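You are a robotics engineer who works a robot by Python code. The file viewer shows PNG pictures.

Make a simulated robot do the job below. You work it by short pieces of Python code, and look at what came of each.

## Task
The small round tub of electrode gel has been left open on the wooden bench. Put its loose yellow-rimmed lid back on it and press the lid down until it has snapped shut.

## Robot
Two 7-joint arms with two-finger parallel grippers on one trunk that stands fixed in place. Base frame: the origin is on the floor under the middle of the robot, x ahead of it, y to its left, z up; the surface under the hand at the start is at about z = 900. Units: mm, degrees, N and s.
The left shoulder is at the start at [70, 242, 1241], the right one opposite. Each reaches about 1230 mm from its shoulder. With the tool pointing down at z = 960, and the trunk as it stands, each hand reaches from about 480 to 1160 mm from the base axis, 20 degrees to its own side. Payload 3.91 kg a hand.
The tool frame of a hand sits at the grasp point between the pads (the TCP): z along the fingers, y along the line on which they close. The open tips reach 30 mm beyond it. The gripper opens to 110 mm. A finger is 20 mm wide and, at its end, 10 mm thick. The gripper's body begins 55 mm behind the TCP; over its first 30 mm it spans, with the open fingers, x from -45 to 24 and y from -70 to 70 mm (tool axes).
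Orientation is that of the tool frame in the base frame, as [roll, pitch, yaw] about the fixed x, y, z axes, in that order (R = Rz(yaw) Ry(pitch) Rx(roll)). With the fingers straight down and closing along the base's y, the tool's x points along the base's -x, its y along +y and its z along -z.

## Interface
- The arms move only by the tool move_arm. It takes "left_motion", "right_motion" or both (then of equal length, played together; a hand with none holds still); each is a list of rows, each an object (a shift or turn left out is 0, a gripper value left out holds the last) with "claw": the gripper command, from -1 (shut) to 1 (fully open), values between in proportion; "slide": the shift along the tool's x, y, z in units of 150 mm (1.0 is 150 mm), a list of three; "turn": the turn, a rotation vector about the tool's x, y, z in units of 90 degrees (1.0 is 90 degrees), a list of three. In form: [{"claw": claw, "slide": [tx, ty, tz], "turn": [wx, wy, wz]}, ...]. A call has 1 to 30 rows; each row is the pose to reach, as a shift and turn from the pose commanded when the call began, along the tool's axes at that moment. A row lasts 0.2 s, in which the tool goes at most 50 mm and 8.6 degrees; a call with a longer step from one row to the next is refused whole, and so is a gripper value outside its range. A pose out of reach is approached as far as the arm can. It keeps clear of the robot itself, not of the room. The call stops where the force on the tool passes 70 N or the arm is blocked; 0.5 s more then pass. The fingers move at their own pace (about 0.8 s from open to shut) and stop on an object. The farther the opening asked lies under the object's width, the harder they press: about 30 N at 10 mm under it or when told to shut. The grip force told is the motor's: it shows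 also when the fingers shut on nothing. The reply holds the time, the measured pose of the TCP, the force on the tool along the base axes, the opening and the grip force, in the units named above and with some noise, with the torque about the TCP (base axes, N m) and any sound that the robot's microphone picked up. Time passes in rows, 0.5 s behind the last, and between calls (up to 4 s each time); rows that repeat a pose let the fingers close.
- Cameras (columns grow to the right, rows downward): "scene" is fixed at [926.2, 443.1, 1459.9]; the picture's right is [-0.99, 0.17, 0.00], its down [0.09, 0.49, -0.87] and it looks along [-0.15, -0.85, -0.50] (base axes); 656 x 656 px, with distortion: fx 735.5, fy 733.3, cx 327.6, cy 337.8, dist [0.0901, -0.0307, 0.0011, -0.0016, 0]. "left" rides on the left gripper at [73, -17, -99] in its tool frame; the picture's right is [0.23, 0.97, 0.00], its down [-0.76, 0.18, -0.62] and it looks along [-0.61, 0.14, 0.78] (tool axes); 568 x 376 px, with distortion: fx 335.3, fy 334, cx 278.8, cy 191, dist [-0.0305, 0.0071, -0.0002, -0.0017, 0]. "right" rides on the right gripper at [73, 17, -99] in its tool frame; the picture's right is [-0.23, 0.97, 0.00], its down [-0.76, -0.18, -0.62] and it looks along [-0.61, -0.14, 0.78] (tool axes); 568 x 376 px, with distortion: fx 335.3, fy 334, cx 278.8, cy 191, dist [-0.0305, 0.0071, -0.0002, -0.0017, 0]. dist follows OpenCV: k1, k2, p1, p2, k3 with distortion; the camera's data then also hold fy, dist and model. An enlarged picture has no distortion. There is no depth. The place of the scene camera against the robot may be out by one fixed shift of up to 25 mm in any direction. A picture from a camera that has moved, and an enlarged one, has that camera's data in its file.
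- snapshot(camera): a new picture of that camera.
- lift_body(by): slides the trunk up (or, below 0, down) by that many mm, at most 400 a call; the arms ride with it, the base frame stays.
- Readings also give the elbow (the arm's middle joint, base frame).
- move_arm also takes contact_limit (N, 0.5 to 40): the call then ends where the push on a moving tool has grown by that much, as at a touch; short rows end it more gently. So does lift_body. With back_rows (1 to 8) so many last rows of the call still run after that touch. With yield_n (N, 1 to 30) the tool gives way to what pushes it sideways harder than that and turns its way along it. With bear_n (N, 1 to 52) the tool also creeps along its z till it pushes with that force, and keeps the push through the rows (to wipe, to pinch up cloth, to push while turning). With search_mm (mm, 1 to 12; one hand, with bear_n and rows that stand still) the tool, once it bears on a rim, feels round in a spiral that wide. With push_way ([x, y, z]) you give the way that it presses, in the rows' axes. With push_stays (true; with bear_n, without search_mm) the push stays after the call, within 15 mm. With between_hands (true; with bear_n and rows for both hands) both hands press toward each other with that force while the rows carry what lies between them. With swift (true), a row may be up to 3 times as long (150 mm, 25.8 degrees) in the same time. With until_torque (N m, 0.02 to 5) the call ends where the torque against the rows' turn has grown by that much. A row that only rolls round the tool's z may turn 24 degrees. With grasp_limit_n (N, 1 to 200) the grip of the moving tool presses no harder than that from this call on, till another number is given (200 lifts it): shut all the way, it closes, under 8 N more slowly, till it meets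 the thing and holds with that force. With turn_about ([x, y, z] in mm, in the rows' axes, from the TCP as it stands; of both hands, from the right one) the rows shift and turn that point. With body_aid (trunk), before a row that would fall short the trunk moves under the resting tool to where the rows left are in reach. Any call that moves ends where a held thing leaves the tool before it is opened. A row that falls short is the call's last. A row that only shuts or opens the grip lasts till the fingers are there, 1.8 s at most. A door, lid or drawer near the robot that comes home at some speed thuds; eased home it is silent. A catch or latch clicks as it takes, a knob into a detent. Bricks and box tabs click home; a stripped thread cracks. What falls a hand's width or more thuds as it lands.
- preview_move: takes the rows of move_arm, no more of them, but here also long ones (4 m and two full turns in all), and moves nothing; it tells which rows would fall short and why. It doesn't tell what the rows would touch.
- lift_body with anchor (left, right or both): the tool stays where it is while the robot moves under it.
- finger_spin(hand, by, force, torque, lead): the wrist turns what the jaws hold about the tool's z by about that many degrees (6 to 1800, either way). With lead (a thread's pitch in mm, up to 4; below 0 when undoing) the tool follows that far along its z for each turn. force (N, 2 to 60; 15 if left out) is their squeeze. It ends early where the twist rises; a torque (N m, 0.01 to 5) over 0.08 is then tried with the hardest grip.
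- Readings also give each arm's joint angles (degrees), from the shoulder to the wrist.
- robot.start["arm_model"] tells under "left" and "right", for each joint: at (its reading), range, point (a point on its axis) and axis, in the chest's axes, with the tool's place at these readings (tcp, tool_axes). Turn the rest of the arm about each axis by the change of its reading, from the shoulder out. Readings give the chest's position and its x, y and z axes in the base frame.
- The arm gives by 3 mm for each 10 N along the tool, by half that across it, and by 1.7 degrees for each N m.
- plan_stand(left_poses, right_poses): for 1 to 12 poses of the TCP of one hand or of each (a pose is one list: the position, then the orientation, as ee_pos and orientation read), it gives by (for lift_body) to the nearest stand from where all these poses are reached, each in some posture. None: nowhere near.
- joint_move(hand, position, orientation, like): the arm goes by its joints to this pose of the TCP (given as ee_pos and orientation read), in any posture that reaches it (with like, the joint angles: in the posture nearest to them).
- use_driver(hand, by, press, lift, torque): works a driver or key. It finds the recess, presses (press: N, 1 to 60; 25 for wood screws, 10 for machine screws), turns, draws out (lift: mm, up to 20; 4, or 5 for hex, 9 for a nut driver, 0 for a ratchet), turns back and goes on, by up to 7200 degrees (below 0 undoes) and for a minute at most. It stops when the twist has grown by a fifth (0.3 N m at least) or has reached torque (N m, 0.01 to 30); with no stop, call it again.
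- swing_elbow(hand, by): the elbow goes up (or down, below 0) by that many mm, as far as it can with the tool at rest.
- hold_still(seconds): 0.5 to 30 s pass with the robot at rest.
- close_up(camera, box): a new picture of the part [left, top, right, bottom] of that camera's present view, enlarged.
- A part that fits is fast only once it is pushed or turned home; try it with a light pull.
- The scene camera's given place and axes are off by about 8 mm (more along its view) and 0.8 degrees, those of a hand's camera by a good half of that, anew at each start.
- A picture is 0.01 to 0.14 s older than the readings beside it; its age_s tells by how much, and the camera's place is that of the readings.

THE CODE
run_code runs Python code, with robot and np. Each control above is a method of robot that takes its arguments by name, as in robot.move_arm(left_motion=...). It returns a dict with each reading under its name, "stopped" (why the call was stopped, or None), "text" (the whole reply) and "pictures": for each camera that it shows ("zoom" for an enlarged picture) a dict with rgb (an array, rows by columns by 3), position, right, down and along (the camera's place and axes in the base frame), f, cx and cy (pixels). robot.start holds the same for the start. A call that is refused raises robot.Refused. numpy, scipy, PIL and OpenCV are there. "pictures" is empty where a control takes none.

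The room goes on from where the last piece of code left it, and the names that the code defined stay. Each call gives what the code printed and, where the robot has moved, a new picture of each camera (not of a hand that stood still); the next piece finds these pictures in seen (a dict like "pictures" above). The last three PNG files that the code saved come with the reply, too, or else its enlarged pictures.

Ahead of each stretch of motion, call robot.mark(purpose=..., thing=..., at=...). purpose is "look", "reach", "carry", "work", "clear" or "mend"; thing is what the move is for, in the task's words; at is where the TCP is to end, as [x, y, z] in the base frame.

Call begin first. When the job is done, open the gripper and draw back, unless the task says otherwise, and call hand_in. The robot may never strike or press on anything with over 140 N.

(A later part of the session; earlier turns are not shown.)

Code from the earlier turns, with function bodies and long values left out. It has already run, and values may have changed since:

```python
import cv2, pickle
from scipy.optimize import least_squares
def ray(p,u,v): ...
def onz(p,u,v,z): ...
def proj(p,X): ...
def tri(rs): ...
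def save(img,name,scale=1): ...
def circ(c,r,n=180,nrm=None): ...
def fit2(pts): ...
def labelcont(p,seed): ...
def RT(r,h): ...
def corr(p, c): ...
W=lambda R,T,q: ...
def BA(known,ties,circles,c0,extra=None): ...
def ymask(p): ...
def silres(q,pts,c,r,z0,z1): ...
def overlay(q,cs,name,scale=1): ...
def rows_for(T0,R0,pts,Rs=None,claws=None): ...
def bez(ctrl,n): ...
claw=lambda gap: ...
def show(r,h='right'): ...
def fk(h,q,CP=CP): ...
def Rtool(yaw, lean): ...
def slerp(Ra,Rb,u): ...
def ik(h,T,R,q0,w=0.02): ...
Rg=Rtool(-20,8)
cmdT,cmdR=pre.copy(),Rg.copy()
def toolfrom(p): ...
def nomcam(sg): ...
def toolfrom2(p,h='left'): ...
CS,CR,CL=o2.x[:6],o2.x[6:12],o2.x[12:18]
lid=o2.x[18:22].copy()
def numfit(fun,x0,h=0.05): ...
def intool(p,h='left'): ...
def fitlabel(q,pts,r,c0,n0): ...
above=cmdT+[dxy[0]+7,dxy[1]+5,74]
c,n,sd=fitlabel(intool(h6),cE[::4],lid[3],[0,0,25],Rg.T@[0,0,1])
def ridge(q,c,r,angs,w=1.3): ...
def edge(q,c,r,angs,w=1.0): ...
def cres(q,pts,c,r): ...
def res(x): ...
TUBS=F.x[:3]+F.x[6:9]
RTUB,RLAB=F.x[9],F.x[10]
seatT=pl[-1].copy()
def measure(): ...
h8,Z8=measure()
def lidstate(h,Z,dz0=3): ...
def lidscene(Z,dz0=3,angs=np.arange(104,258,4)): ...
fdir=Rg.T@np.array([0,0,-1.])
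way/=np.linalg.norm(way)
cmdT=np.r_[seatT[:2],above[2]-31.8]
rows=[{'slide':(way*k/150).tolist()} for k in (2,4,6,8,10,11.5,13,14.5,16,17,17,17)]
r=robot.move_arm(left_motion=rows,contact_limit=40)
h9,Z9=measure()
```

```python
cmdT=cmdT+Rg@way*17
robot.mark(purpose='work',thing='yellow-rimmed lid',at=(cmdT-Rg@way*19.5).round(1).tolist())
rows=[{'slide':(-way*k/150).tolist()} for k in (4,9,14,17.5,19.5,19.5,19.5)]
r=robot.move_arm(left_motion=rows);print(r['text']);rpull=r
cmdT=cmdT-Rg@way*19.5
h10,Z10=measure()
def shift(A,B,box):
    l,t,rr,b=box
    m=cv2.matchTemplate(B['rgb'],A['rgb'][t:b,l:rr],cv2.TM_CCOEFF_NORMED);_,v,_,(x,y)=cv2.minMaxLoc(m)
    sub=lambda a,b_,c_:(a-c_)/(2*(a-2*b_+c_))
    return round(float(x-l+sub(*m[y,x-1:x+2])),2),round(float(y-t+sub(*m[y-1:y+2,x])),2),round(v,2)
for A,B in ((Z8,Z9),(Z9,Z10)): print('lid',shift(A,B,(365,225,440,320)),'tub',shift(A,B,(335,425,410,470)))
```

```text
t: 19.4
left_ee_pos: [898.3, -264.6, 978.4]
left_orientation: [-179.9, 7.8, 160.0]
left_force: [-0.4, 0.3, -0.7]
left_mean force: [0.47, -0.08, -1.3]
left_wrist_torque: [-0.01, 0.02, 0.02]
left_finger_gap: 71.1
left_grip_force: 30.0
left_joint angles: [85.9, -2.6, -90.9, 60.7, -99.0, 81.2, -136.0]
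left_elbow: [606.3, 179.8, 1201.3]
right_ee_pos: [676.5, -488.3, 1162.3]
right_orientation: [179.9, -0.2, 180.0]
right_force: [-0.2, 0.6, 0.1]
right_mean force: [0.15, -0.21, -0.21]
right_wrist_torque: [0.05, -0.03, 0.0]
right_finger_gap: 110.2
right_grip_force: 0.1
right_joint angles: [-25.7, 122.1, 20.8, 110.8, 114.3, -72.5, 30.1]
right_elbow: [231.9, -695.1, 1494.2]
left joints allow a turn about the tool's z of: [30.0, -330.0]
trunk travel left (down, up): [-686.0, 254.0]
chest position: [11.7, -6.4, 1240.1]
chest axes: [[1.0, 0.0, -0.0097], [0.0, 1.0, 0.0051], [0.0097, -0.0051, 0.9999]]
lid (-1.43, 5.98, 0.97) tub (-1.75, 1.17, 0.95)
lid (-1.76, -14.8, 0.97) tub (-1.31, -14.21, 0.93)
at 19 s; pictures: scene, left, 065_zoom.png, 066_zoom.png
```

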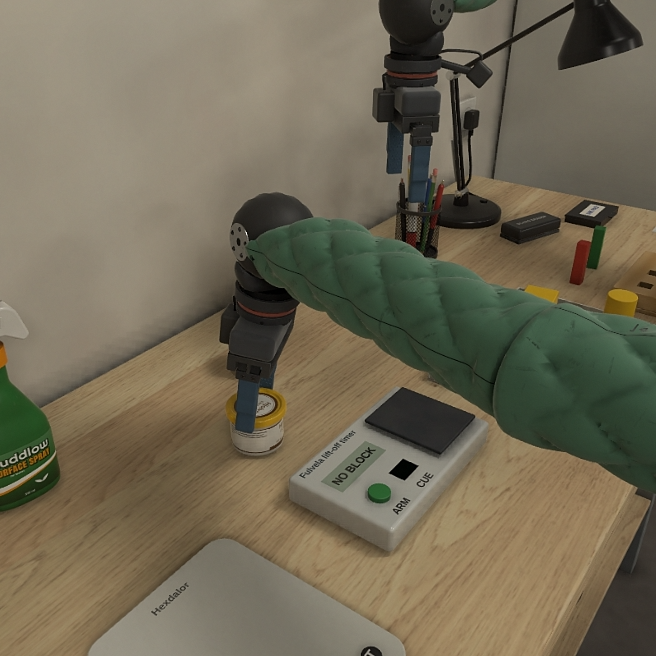

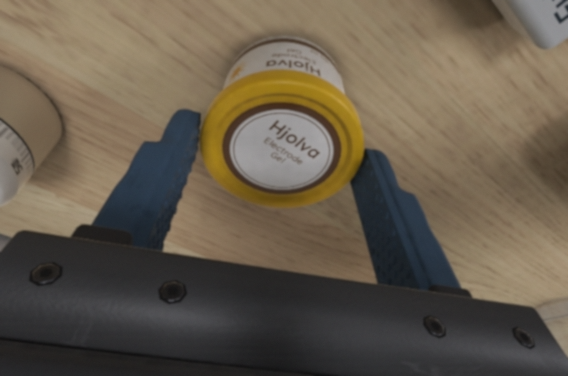

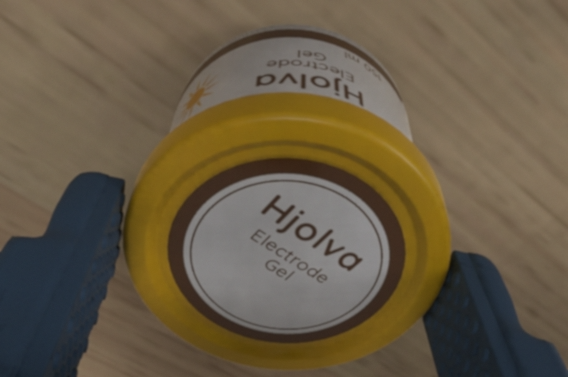

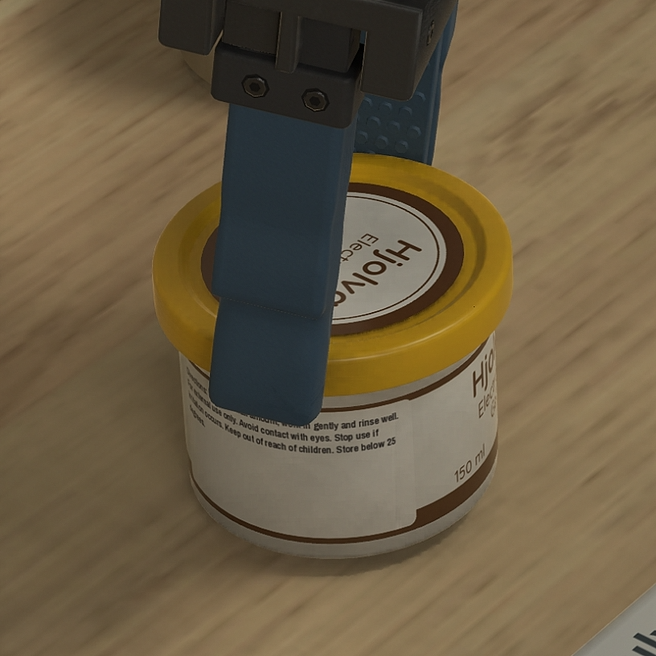

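```python
tg=cmdT+[0,0,-4.4]
robot.mark(purpose='carry',thing='tub of electrode gel',at=tg.round(1).tolist())
r=robot.move_arm(left_motion=rows_for(cmdT,cmdR,[cmdT+[0,0,-k] for k in (1.8,3.4,4.4)]));cmdT=tg;show(r,'left')
end=cmdT+[-45,35,130]
robot.mark(purpose='clear',thing='yellow-rimmed lid',at=end.round(1).tolist())
pl,u=bez([cmdT,cmdT+[0,0,80],end],9)
r=robot.move_arm(left_motion=[{'claw':1}]+rows_for(cmdT,cmdR,pl));cmdT=end;print(r['text'])
h11,Z11=measure()
print('lid',shift(Z9,Z11,(365,225,440,320)),'tub',shift(Z9,Z11,(335,425,410,470)))
q=lidscene(Z11,2,np.arange(0,360,6))
```

```text
stopped None t 20.3
  left_ee_pos [899.2, -264.2, 975.2]
  left_orientation [180.0, 7.9, 160.1]
  left_force [0.3, 0.3, 1.0]
  left_wrist_torque [0.0, -0.14, 0.01]
  left_finger_gap 71.1
  left_grip_force 30.5
  left_joint angles [85.7, -2.6, -91.0, 60.7, -99.2, 81.0, -135.9]
  left_elbow [606.9, 179.5, 1200.8]
  left joints allow a turn about the tool's z of [30.0, -330.0]
  chest position [11.8, -6.4, 1240.2]
  chest axes [[1.0, 0.0001, -0.0098], [0.0, 1.0, 0.0051], [0.0098, -0.0051, 0.9999]]
t: 23.2
left_ee_pos: [854.9, -228.4, 1104.3]
left_orientation: [180.0, 8.0, 160.1]
left_force: [-0.1, -0.1, 0.7]
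left_wrist_torque: [0.02, 0.0, 0.02]
left_finger_gap: 109.9
left_grip_force: 0.2
left_joint angles: [92.8, 3.8, -87.2, 73.6, -94.7, 88.0, -130.2]
left_elbow: [609.3, 241.1, 1271.2]
right_ee_pos: [678.3, -487.9, 1162.4]
right_orientation: [179.9, -0.2, 180.0]
right_force: [0.3, -0.5, 0.6]
right_wrist_torque: [0.02, -0.02, -0.02]
right_finger_gap: 110.2
right_grip_force: 0.1
right_joint angles: [-25.8, 122.1, 20.8, 110.7, 114.3, -72.4, 30.0]
right_elbow: [227.8, -694.1, 1495.6]
left joints allow a turn about the tool's z of: [40.0, -310.0]
trunk travel left (down, up): [-686.0, 254.0]
chest position: [11.7, -5.9, 1240.1]
chest axes: [[1.0, 0.0, -0.0097], [0.0, 1.0, 0.0047], [0.0097, -0.0047, 0.9999]]
lid (-0.38, 1.07, 0.97) tub (-0.69, 1.22, 0.93)
if label 0 above rim: offset [-0.104 -2.774] 0.029199583324366826
if label 1 above rim: offset [-0.042 -1.375] 0.029142058856838165
if label 2 above rim: offset [0.02  0.023] 0.029083743787923964
if label 3 above rim: offset [0.082 1.421] 0.02902499644098965
if label 4 above rim: offset [0.145 2.82 ] 0.02896918244878857
if label 5 above rim: offset [0.208 4.219] 0.028933265966978476
at 23 s; pictures: scene, left, 070_zoom.png, 071_zoom.png
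```

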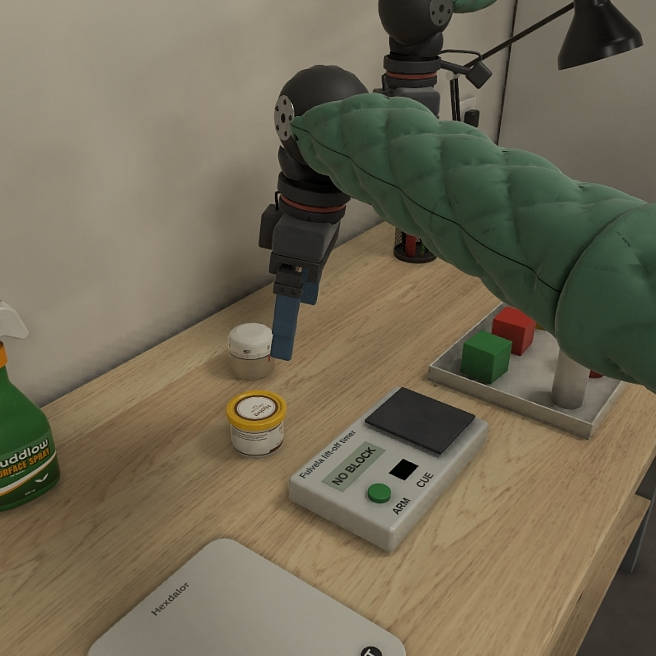

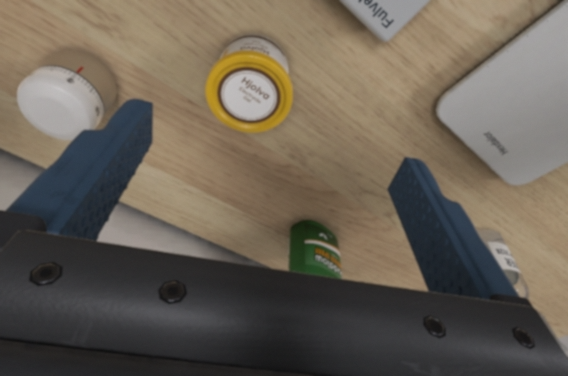

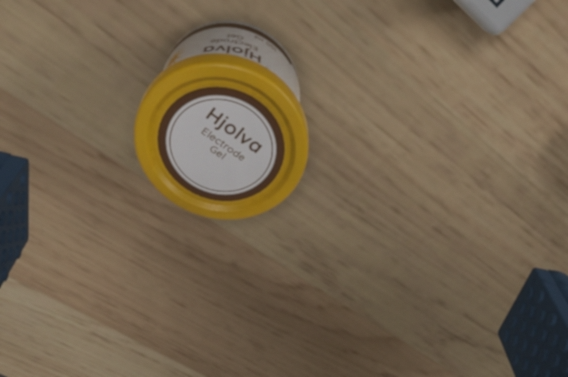

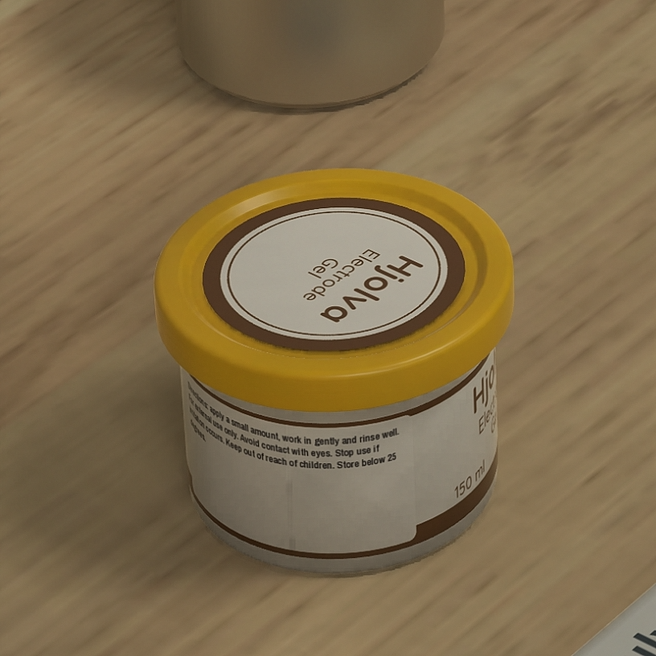

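Request:
hand_in()

```text
Handed in.
```

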